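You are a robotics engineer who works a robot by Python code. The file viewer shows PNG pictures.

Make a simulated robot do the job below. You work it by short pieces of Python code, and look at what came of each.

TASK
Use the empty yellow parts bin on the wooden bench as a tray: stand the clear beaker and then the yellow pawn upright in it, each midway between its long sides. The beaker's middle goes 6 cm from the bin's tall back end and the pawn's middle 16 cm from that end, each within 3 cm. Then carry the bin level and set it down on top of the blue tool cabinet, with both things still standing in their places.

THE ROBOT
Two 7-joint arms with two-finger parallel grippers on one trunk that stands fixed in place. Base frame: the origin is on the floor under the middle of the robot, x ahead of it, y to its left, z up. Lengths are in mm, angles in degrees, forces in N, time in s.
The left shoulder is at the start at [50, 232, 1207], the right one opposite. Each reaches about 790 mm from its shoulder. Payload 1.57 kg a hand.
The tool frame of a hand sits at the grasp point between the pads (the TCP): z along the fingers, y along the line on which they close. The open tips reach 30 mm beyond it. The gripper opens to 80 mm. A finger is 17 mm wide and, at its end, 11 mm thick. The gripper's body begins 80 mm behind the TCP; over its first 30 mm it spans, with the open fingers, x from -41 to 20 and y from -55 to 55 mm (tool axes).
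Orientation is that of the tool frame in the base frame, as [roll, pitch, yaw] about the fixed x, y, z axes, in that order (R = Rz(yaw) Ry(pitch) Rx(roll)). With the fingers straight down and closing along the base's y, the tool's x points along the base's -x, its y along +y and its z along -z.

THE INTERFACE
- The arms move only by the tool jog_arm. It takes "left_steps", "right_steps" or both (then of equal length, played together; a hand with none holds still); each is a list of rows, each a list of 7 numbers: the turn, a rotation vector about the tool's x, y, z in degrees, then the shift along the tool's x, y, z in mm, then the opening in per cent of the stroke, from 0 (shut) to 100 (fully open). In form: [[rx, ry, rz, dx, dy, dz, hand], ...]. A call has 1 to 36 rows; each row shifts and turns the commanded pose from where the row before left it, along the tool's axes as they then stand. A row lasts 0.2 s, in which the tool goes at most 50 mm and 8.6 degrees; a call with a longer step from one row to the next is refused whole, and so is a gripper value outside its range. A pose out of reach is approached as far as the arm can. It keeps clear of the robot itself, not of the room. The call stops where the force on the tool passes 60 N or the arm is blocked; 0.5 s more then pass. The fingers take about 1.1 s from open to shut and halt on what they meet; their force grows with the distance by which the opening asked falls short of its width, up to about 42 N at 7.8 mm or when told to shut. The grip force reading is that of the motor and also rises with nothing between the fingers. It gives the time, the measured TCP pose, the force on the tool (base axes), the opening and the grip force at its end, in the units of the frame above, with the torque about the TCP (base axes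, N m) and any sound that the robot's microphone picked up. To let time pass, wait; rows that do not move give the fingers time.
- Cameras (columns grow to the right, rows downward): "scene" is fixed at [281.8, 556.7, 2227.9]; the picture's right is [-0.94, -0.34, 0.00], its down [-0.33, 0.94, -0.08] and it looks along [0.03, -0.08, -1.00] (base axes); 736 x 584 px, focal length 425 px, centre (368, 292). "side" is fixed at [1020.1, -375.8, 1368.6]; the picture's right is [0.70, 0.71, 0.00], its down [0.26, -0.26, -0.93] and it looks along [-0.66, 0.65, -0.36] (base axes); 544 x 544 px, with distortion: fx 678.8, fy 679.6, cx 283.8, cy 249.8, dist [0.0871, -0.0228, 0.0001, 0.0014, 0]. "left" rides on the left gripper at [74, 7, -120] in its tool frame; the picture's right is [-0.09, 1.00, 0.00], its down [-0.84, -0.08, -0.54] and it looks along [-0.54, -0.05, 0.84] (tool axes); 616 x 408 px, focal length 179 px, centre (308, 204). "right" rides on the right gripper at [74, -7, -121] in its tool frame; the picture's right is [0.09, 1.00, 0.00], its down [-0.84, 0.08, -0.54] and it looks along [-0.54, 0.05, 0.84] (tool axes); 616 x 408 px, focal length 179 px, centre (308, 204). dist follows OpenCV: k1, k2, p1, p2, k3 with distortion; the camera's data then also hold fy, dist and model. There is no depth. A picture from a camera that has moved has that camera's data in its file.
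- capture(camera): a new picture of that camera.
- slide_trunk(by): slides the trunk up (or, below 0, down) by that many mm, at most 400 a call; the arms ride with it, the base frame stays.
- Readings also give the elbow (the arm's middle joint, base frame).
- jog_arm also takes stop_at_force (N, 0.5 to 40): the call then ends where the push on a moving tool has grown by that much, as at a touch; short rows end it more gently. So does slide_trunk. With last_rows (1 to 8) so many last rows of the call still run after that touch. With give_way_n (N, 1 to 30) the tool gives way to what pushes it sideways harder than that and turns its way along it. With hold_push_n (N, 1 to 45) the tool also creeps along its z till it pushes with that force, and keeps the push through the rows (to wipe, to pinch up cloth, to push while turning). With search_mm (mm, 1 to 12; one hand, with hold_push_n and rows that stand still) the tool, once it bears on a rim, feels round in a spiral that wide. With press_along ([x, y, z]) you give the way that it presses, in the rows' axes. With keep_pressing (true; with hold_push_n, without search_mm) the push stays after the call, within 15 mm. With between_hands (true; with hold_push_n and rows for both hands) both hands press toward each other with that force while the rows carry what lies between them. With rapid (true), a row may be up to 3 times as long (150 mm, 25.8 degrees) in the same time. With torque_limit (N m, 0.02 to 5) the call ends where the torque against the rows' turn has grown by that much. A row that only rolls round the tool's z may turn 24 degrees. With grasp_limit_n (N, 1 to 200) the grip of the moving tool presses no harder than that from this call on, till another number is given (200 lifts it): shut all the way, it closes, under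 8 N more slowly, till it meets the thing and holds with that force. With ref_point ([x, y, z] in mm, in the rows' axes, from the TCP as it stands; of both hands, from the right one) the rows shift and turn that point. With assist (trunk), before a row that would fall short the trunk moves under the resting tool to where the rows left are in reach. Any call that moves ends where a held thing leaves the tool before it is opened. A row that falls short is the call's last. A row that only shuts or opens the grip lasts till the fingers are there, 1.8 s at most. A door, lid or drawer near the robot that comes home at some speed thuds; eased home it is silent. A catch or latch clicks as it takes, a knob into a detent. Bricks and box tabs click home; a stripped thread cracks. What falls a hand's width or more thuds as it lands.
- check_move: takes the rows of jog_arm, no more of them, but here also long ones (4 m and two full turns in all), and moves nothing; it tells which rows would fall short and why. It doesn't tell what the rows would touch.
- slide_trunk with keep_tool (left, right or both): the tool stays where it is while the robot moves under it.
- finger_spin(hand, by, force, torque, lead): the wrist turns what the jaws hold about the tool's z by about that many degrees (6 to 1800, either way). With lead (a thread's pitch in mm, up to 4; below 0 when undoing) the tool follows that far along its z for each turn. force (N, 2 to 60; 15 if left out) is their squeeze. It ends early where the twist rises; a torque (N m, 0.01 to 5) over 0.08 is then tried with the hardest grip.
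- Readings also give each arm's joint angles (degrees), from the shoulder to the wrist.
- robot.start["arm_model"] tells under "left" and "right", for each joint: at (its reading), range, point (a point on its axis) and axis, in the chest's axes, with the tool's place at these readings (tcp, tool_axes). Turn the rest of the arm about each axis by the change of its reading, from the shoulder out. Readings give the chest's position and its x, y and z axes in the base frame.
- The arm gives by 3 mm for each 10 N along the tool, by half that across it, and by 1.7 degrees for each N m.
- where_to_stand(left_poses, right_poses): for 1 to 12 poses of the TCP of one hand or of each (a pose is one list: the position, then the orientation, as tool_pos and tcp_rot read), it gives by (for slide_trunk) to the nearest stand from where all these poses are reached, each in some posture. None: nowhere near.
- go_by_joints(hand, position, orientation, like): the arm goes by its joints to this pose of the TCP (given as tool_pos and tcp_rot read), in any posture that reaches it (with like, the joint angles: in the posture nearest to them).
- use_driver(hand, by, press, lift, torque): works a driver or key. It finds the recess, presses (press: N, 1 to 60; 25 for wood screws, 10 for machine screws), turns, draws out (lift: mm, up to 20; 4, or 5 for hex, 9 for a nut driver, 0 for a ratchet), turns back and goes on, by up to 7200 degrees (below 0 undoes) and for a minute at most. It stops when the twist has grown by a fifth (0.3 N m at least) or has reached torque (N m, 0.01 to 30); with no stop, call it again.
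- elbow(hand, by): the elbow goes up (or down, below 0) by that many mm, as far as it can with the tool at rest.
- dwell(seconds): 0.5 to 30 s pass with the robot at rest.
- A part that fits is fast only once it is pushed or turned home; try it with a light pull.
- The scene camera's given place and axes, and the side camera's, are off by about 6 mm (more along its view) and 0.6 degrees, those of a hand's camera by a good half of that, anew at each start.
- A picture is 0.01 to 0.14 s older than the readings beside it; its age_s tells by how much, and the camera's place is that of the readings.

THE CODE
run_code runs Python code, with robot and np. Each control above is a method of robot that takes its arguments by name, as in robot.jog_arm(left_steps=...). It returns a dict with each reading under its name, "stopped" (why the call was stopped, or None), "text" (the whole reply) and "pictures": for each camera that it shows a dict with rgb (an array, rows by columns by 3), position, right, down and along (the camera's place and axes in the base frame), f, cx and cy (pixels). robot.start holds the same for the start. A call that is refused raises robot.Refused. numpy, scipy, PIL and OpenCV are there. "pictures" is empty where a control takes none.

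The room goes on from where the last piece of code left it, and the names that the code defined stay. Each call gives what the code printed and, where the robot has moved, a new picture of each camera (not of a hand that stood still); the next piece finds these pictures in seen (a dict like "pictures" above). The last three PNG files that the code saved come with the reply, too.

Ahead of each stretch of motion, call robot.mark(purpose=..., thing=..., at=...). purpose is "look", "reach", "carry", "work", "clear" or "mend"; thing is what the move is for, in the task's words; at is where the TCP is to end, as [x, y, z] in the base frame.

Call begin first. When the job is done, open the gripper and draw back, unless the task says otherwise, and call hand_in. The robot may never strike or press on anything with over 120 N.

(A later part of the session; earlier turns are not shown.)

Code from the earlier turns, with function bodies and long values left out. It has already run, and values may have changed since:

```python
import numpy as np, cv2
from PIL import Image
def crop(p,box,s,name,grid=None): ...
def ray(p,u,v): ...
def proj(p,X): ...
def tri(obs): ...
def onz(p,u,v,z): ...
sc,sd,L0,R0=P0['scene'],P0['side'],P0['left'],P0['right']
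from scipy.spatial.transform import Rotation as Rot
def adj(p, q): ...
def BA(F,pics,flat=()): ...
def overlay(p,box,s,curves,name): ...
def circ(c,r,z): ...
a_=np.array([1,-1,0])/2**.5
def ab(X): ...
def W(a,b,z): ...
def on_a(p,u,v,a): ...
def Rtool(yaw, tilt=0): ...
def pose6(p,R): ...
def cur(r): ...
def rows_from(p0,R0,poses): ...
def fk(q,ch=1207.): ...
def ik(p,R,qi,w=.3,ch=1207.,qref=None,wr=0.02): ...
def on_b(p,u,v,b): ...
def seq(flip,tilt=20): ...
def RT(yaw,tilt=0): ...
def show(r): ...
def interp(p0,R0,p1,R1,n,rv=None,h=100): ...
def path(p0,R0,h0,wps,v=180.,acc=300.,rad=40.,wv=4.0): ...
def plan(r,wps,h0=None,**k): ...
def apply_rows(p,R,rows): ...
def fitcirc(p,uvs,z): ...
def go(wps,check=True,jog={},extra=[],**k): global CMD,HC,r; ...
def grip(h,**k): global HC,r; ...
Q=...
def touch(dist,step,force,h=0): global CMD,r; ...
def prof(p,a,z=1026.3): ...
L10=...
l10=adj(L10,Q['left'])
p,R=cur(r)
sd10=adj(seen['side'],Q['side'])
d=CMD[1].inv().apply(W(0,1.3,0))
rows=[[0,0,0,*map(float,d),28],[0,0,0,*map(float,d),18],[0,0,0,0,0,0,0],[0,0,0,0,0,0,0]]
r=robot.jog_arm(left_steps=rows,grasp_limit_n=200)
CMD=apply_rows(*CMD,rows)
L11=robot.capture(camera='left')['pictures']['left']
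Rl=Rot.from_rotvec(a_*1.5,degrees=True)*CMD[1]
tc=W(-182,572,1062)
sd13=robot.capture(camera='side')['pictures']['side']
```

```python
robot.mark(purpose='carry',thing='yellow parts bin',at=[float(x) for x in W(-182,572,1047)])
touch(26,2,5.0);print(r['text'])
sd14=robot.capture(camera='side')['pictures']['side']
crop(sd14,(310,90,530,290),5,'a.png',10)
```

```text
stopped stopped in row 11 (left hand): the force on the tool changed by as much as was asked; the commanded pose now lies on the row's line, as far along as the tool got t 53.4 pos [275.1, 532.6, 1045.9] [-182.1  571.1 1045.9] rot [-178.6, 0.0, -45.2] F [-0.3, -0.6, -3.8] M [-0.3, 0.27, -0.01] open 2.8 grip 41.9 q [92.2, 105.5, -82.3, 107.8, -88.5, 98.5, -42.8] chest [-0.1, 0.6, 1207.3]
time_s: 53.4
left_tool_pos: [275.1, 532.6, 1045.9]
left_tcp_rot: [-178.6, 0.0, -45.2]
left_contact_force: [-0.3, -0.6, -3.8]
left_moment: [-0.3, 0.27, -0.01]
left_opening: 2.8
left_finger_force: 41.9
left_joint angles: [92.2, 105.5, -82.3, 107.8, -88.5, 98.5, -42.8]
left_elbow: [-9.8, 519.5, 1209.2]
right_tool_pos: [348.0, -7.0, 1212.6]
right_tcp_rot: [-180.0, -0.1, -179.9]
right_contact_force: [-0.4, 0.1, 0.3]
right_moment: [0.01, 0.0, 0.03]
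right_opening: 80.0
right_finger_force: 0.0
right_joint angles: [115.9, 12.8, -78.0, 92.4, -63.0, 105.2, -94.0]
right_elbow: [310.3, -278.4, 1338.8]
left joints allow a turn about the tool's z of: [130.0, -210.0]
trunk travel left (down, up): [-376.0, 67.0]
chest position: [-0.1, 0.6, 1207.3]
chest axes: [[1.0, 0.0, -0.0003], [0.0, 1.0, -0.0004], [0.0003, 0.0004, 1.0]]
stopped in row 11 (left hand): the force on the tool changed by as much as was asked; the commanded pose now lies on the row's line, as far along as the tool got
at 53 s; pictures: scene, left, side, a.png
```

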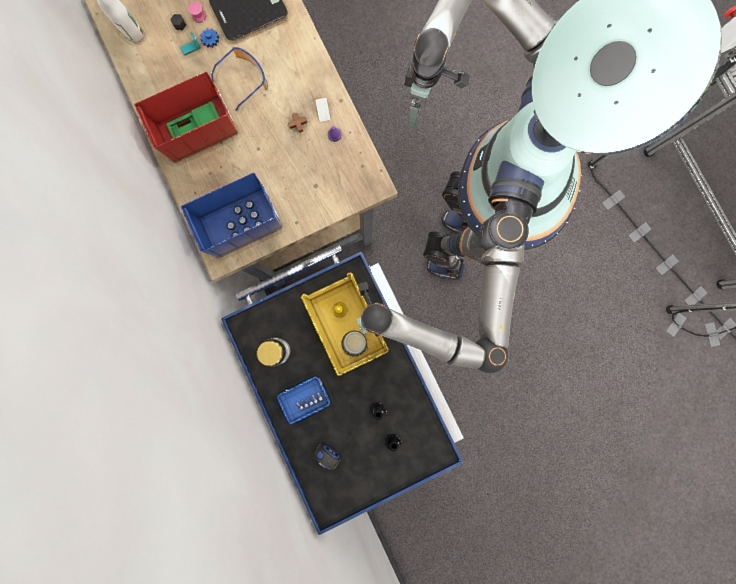

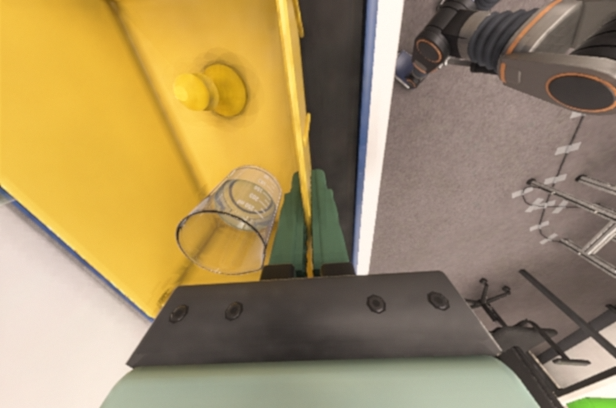

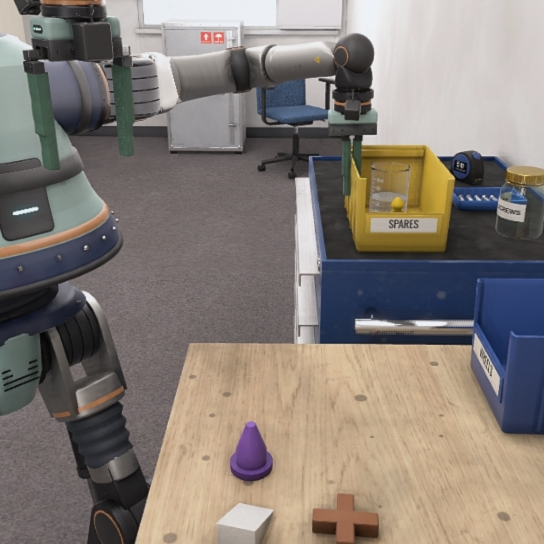

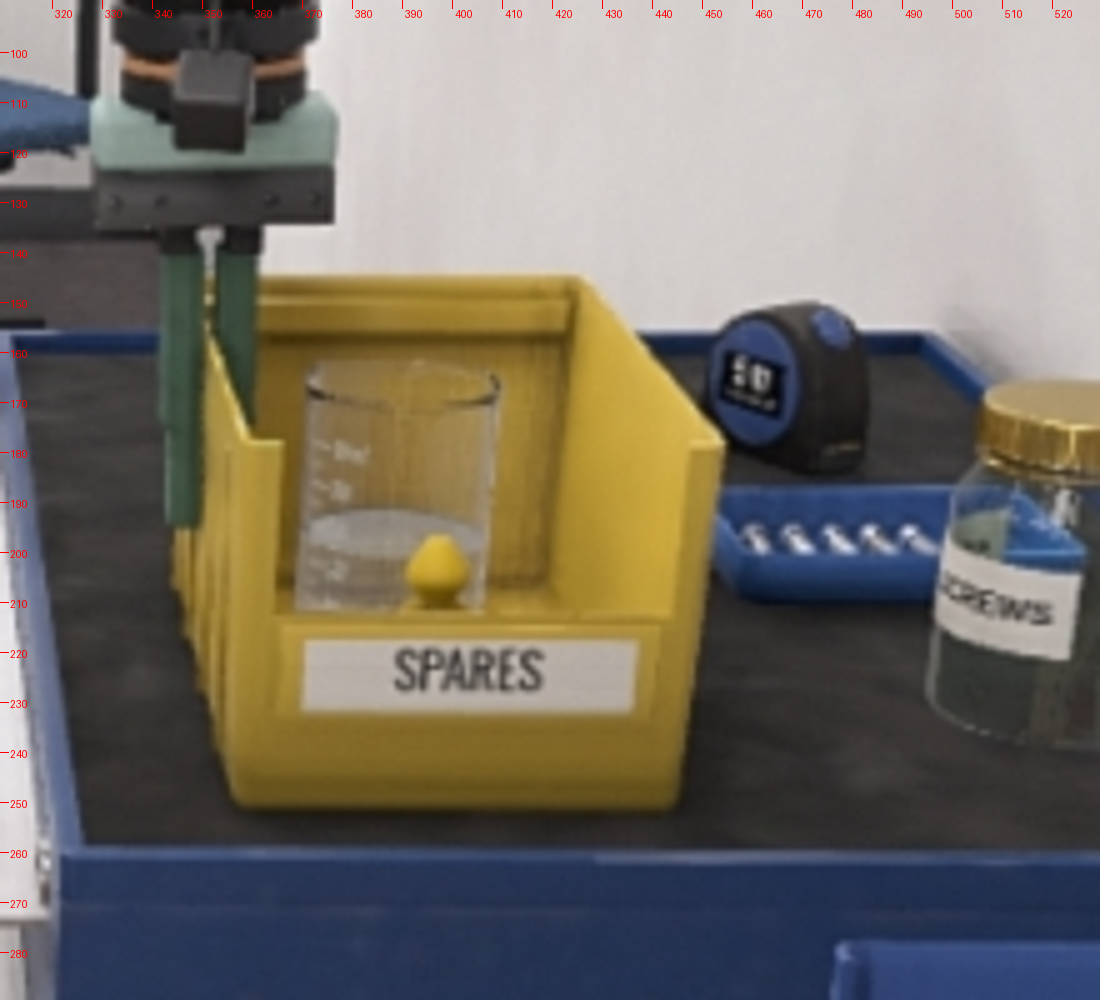

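```python
robot.mark(purpose='carry',thing='yellow parts bin',at=[float(x) for x in CMD[0]+[0,0,-1.3]])
Rs=Rot.from_rotvec(-a_*1.0,degrees=True)*CMD[1]
rows=rows_from(*CMD,interp(*CMD,CMD[0]+[0,0,-1.3],Rs,2,h=0))
r=robot.jog_arm(left_steps=rows);CMD=apply_rows(*CMD,rows);show(r)
if r['stopped'] is None and r['left_contact_force'][2]>-3:
    end=CMD[0]+W(0,-70,135)
    robot.mark(purpose='clear',thing='yellow parts bin',at=[float(x) for x in end])
    grip(38)
    if r['left_opening']>25:
        go([(CMD[0]+[0,0,120],CMD[1],38,28),(end,CMD[1],100)],v=130,acc=280)
```

```text
stopped None t 54.0 pos [275.5, 533.8, 1045.4] [-182.6  572.3 1045.4] rot [-178.7, 0.0, -45.3] F [0.4, -0.6, -1.8] M [0.06, -0.25, -0.03] open 2.8 grip 42.1 q [92.0, 105.6, -82.2, 107.6, -88.5, 98.4, -43.2] chest [-0.3, 0.4, 1207.4]
stopped None t 55.1 pos [275.7, 533.7, 1045.7] [-182.4  572.3 1045.7] rot [-178.6, 0.0, -45.3] F [0.1, 0.8, -0.4] M [-0.01, 0.01, -0.01] open 30.8 grip 0.1 q [91.9, 105.6, -82.1, 107.6, -88.5, 98.4, -43.2] chest [-0.9, 0.8, 1207.8]
11 rows; cmd [ 225.6  483.1 1179.6]
stopped None t 57.8 pos [227.3, 482.8, 1179.5] [-180.7  502.1 1179.5] rot [-179.7, 0.2, -44.9] F [-0.5, -0.2, 0.1] M [0.01, 0.02, 0.01] open 79.0 grip 0.1 q [54.5, 117.4, -31.1, 112.5, -64.8, 107.1, -37.9] chest [0.2, -1.1, 1208.9]
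at 58 s; pictures: scene, left, side
```

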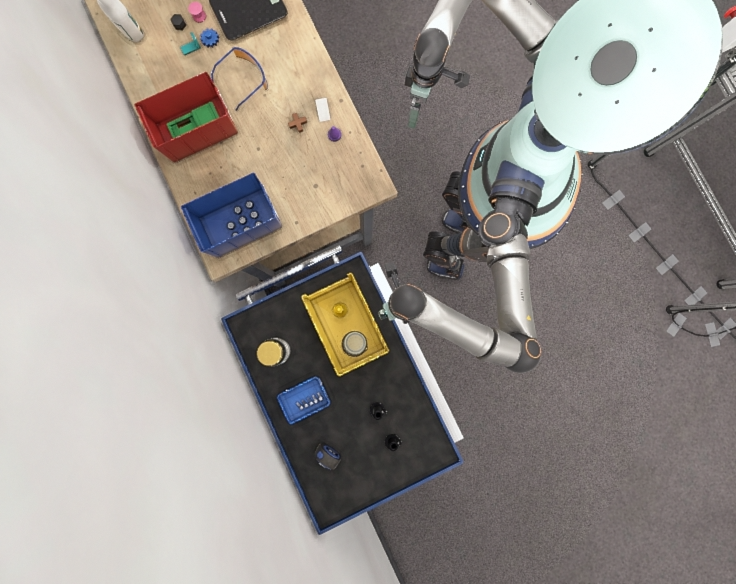

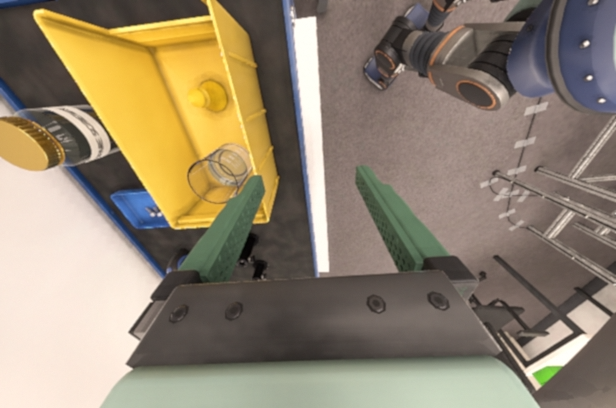

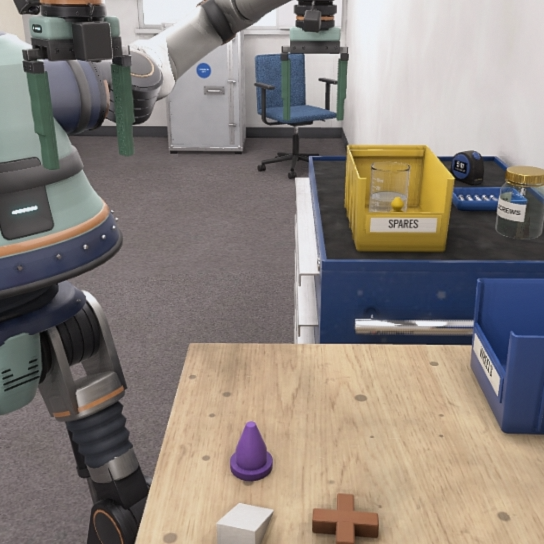

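```python
scF=adj(seen['scene'],Q['scene']);sdF=adj(seen['side'],Q['side']);lF=adj(seen['left'],Q['left'])
crop(scF,(290,262,400,385),9,'a.png',10)
Image.fromarray(np.concatenate([sc['rgb'][:545,70:480],scF['rgb'][:545,70:480]],1)).resize((1640,1090),Image.BICUBIC).save('b.png')
crop(lF,(150,50,290,240),5,'c.png',10)
print('corners',[ab(onz(scF,*uv,1087)) for uv in [(302,297),(351,273.5),(388,351),(338.5,375.5)]])
print('pawn',ab(tri([(scF,338.3,310),(sdF,397,203.5),(lF,196.5,97)])[0]))
print('beaker',ab(onz(scF,354.5,344,1061)))
```

```text
corners [array([ -45.5,  718.1, 1087. ]), array([ -45.3,  571.8, 1087. ]), array([-275.8,  572.4, 1087. ]), array([-276.9,  719. , 1087. ])]
pawn [-113.1  645.9 1021.6]
beaker [-221.   646.1 1061. ]
at 58 s; pictures: a.png, b.png, c.png
```

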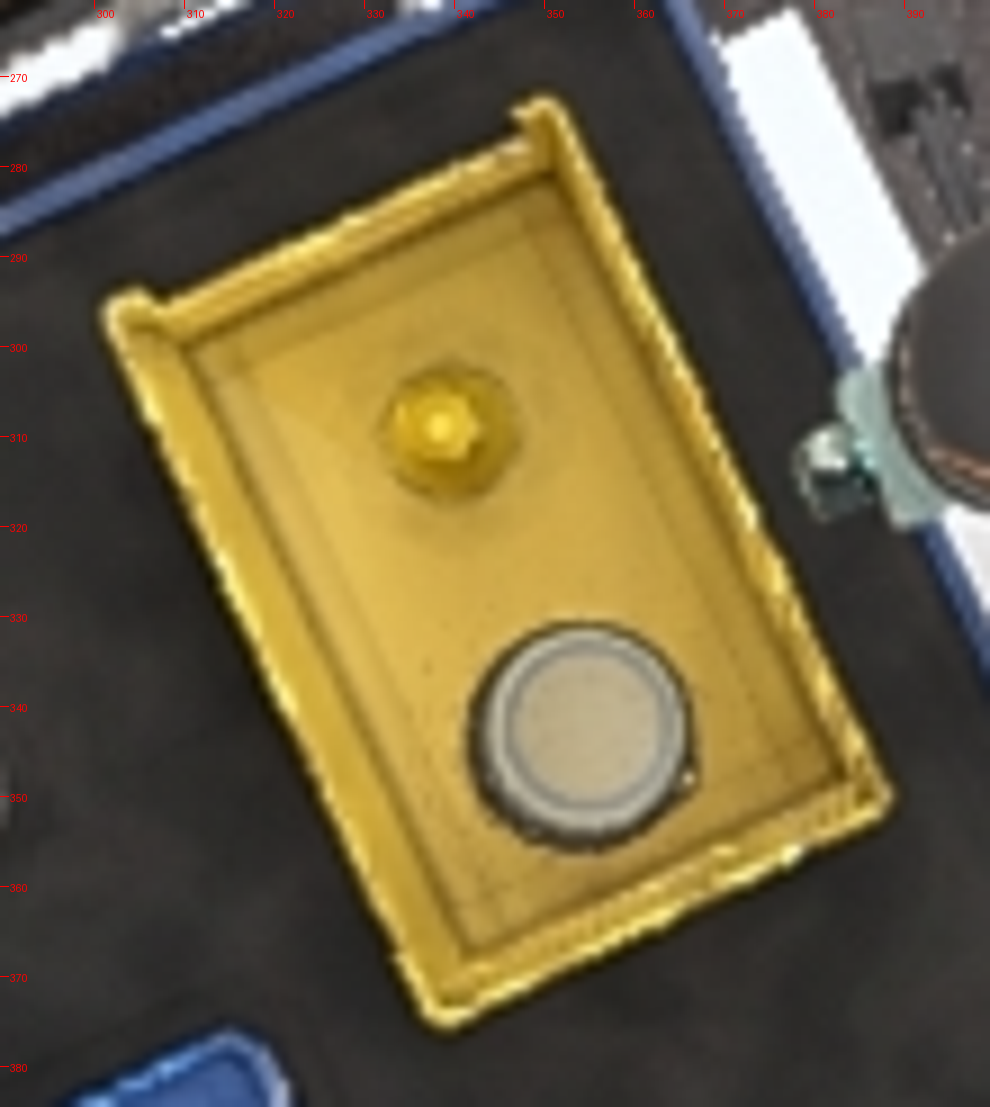

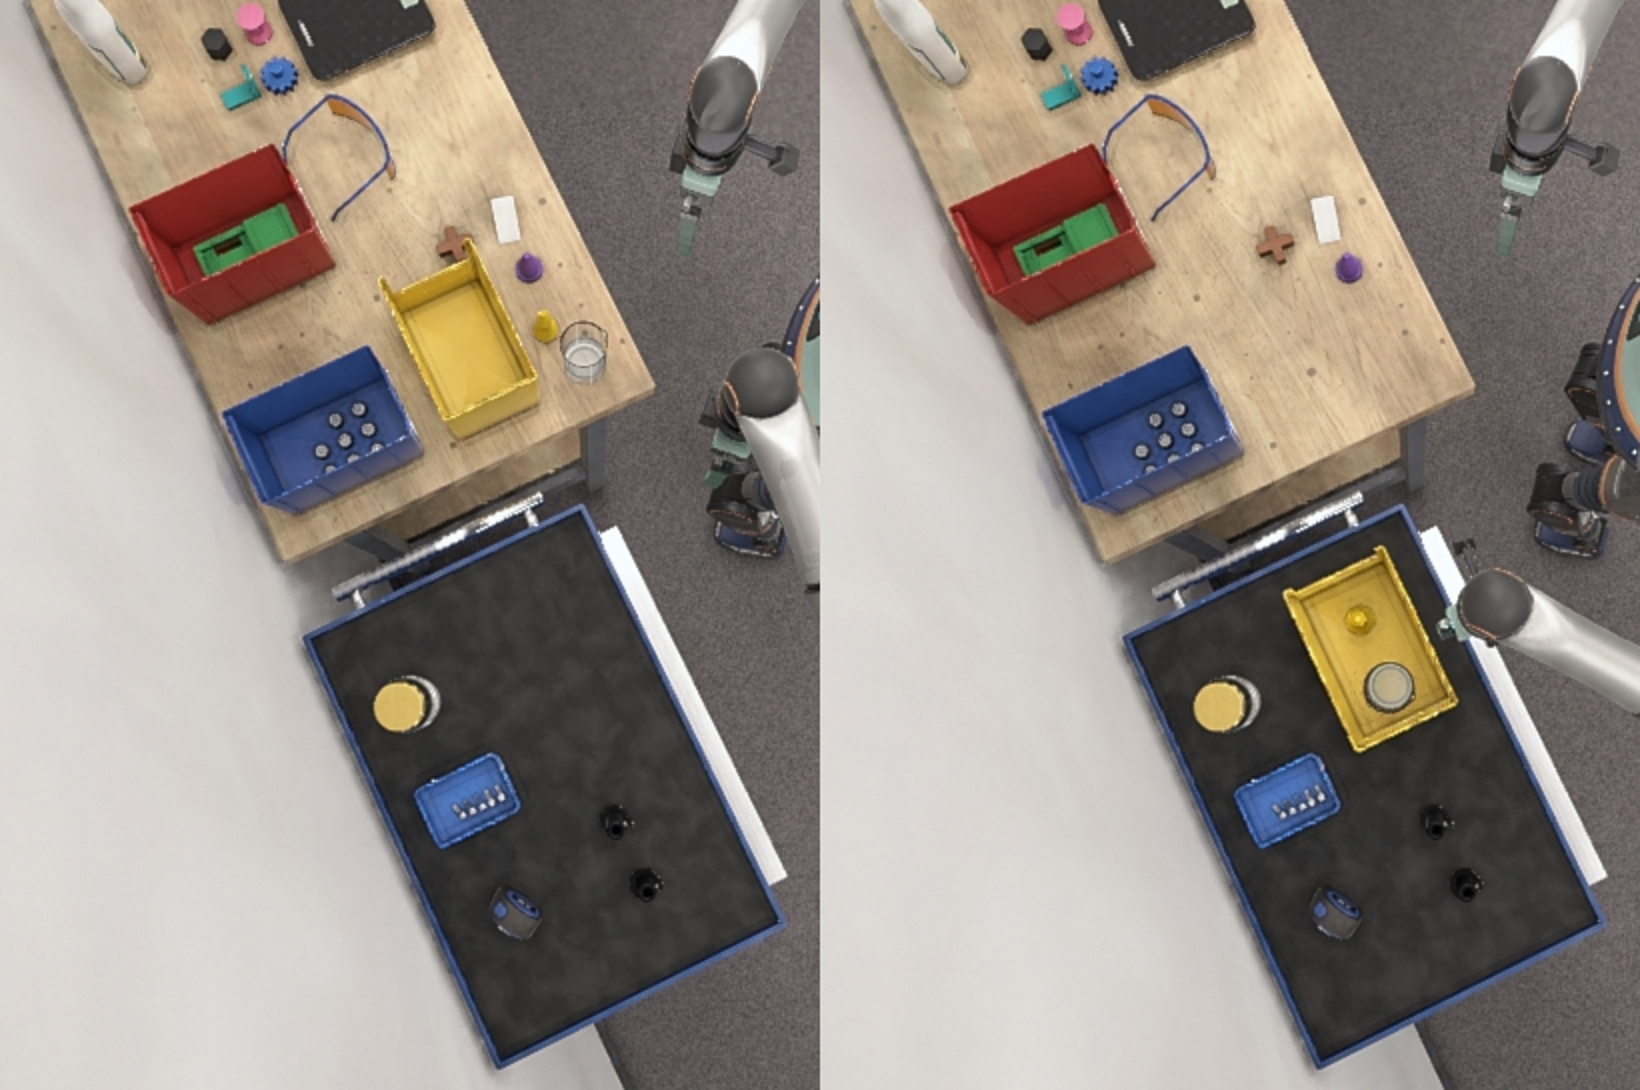

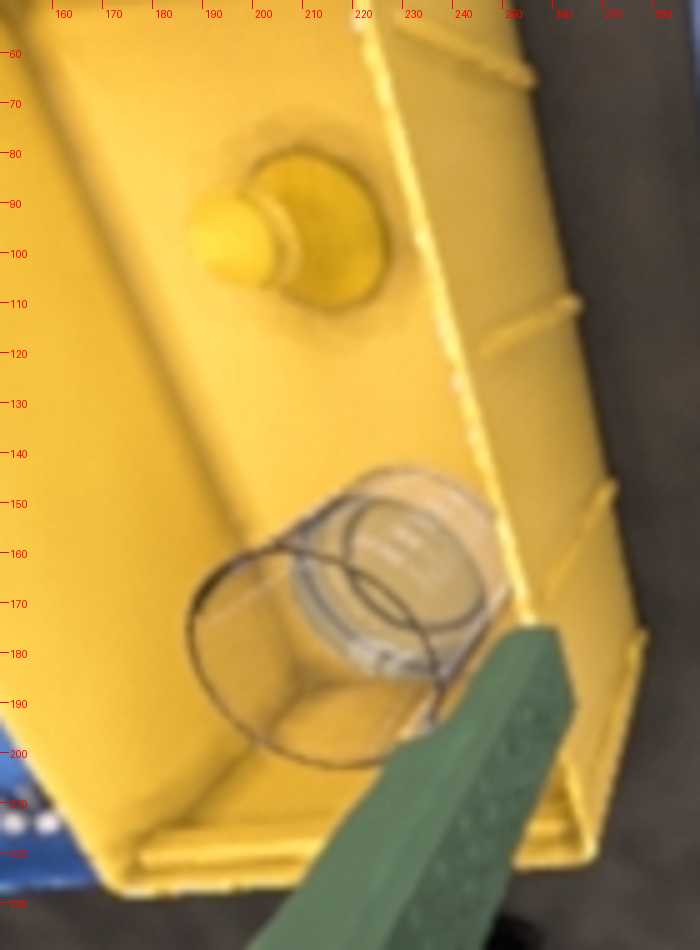

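Request:
hand_in()

```text
Handed in.
```

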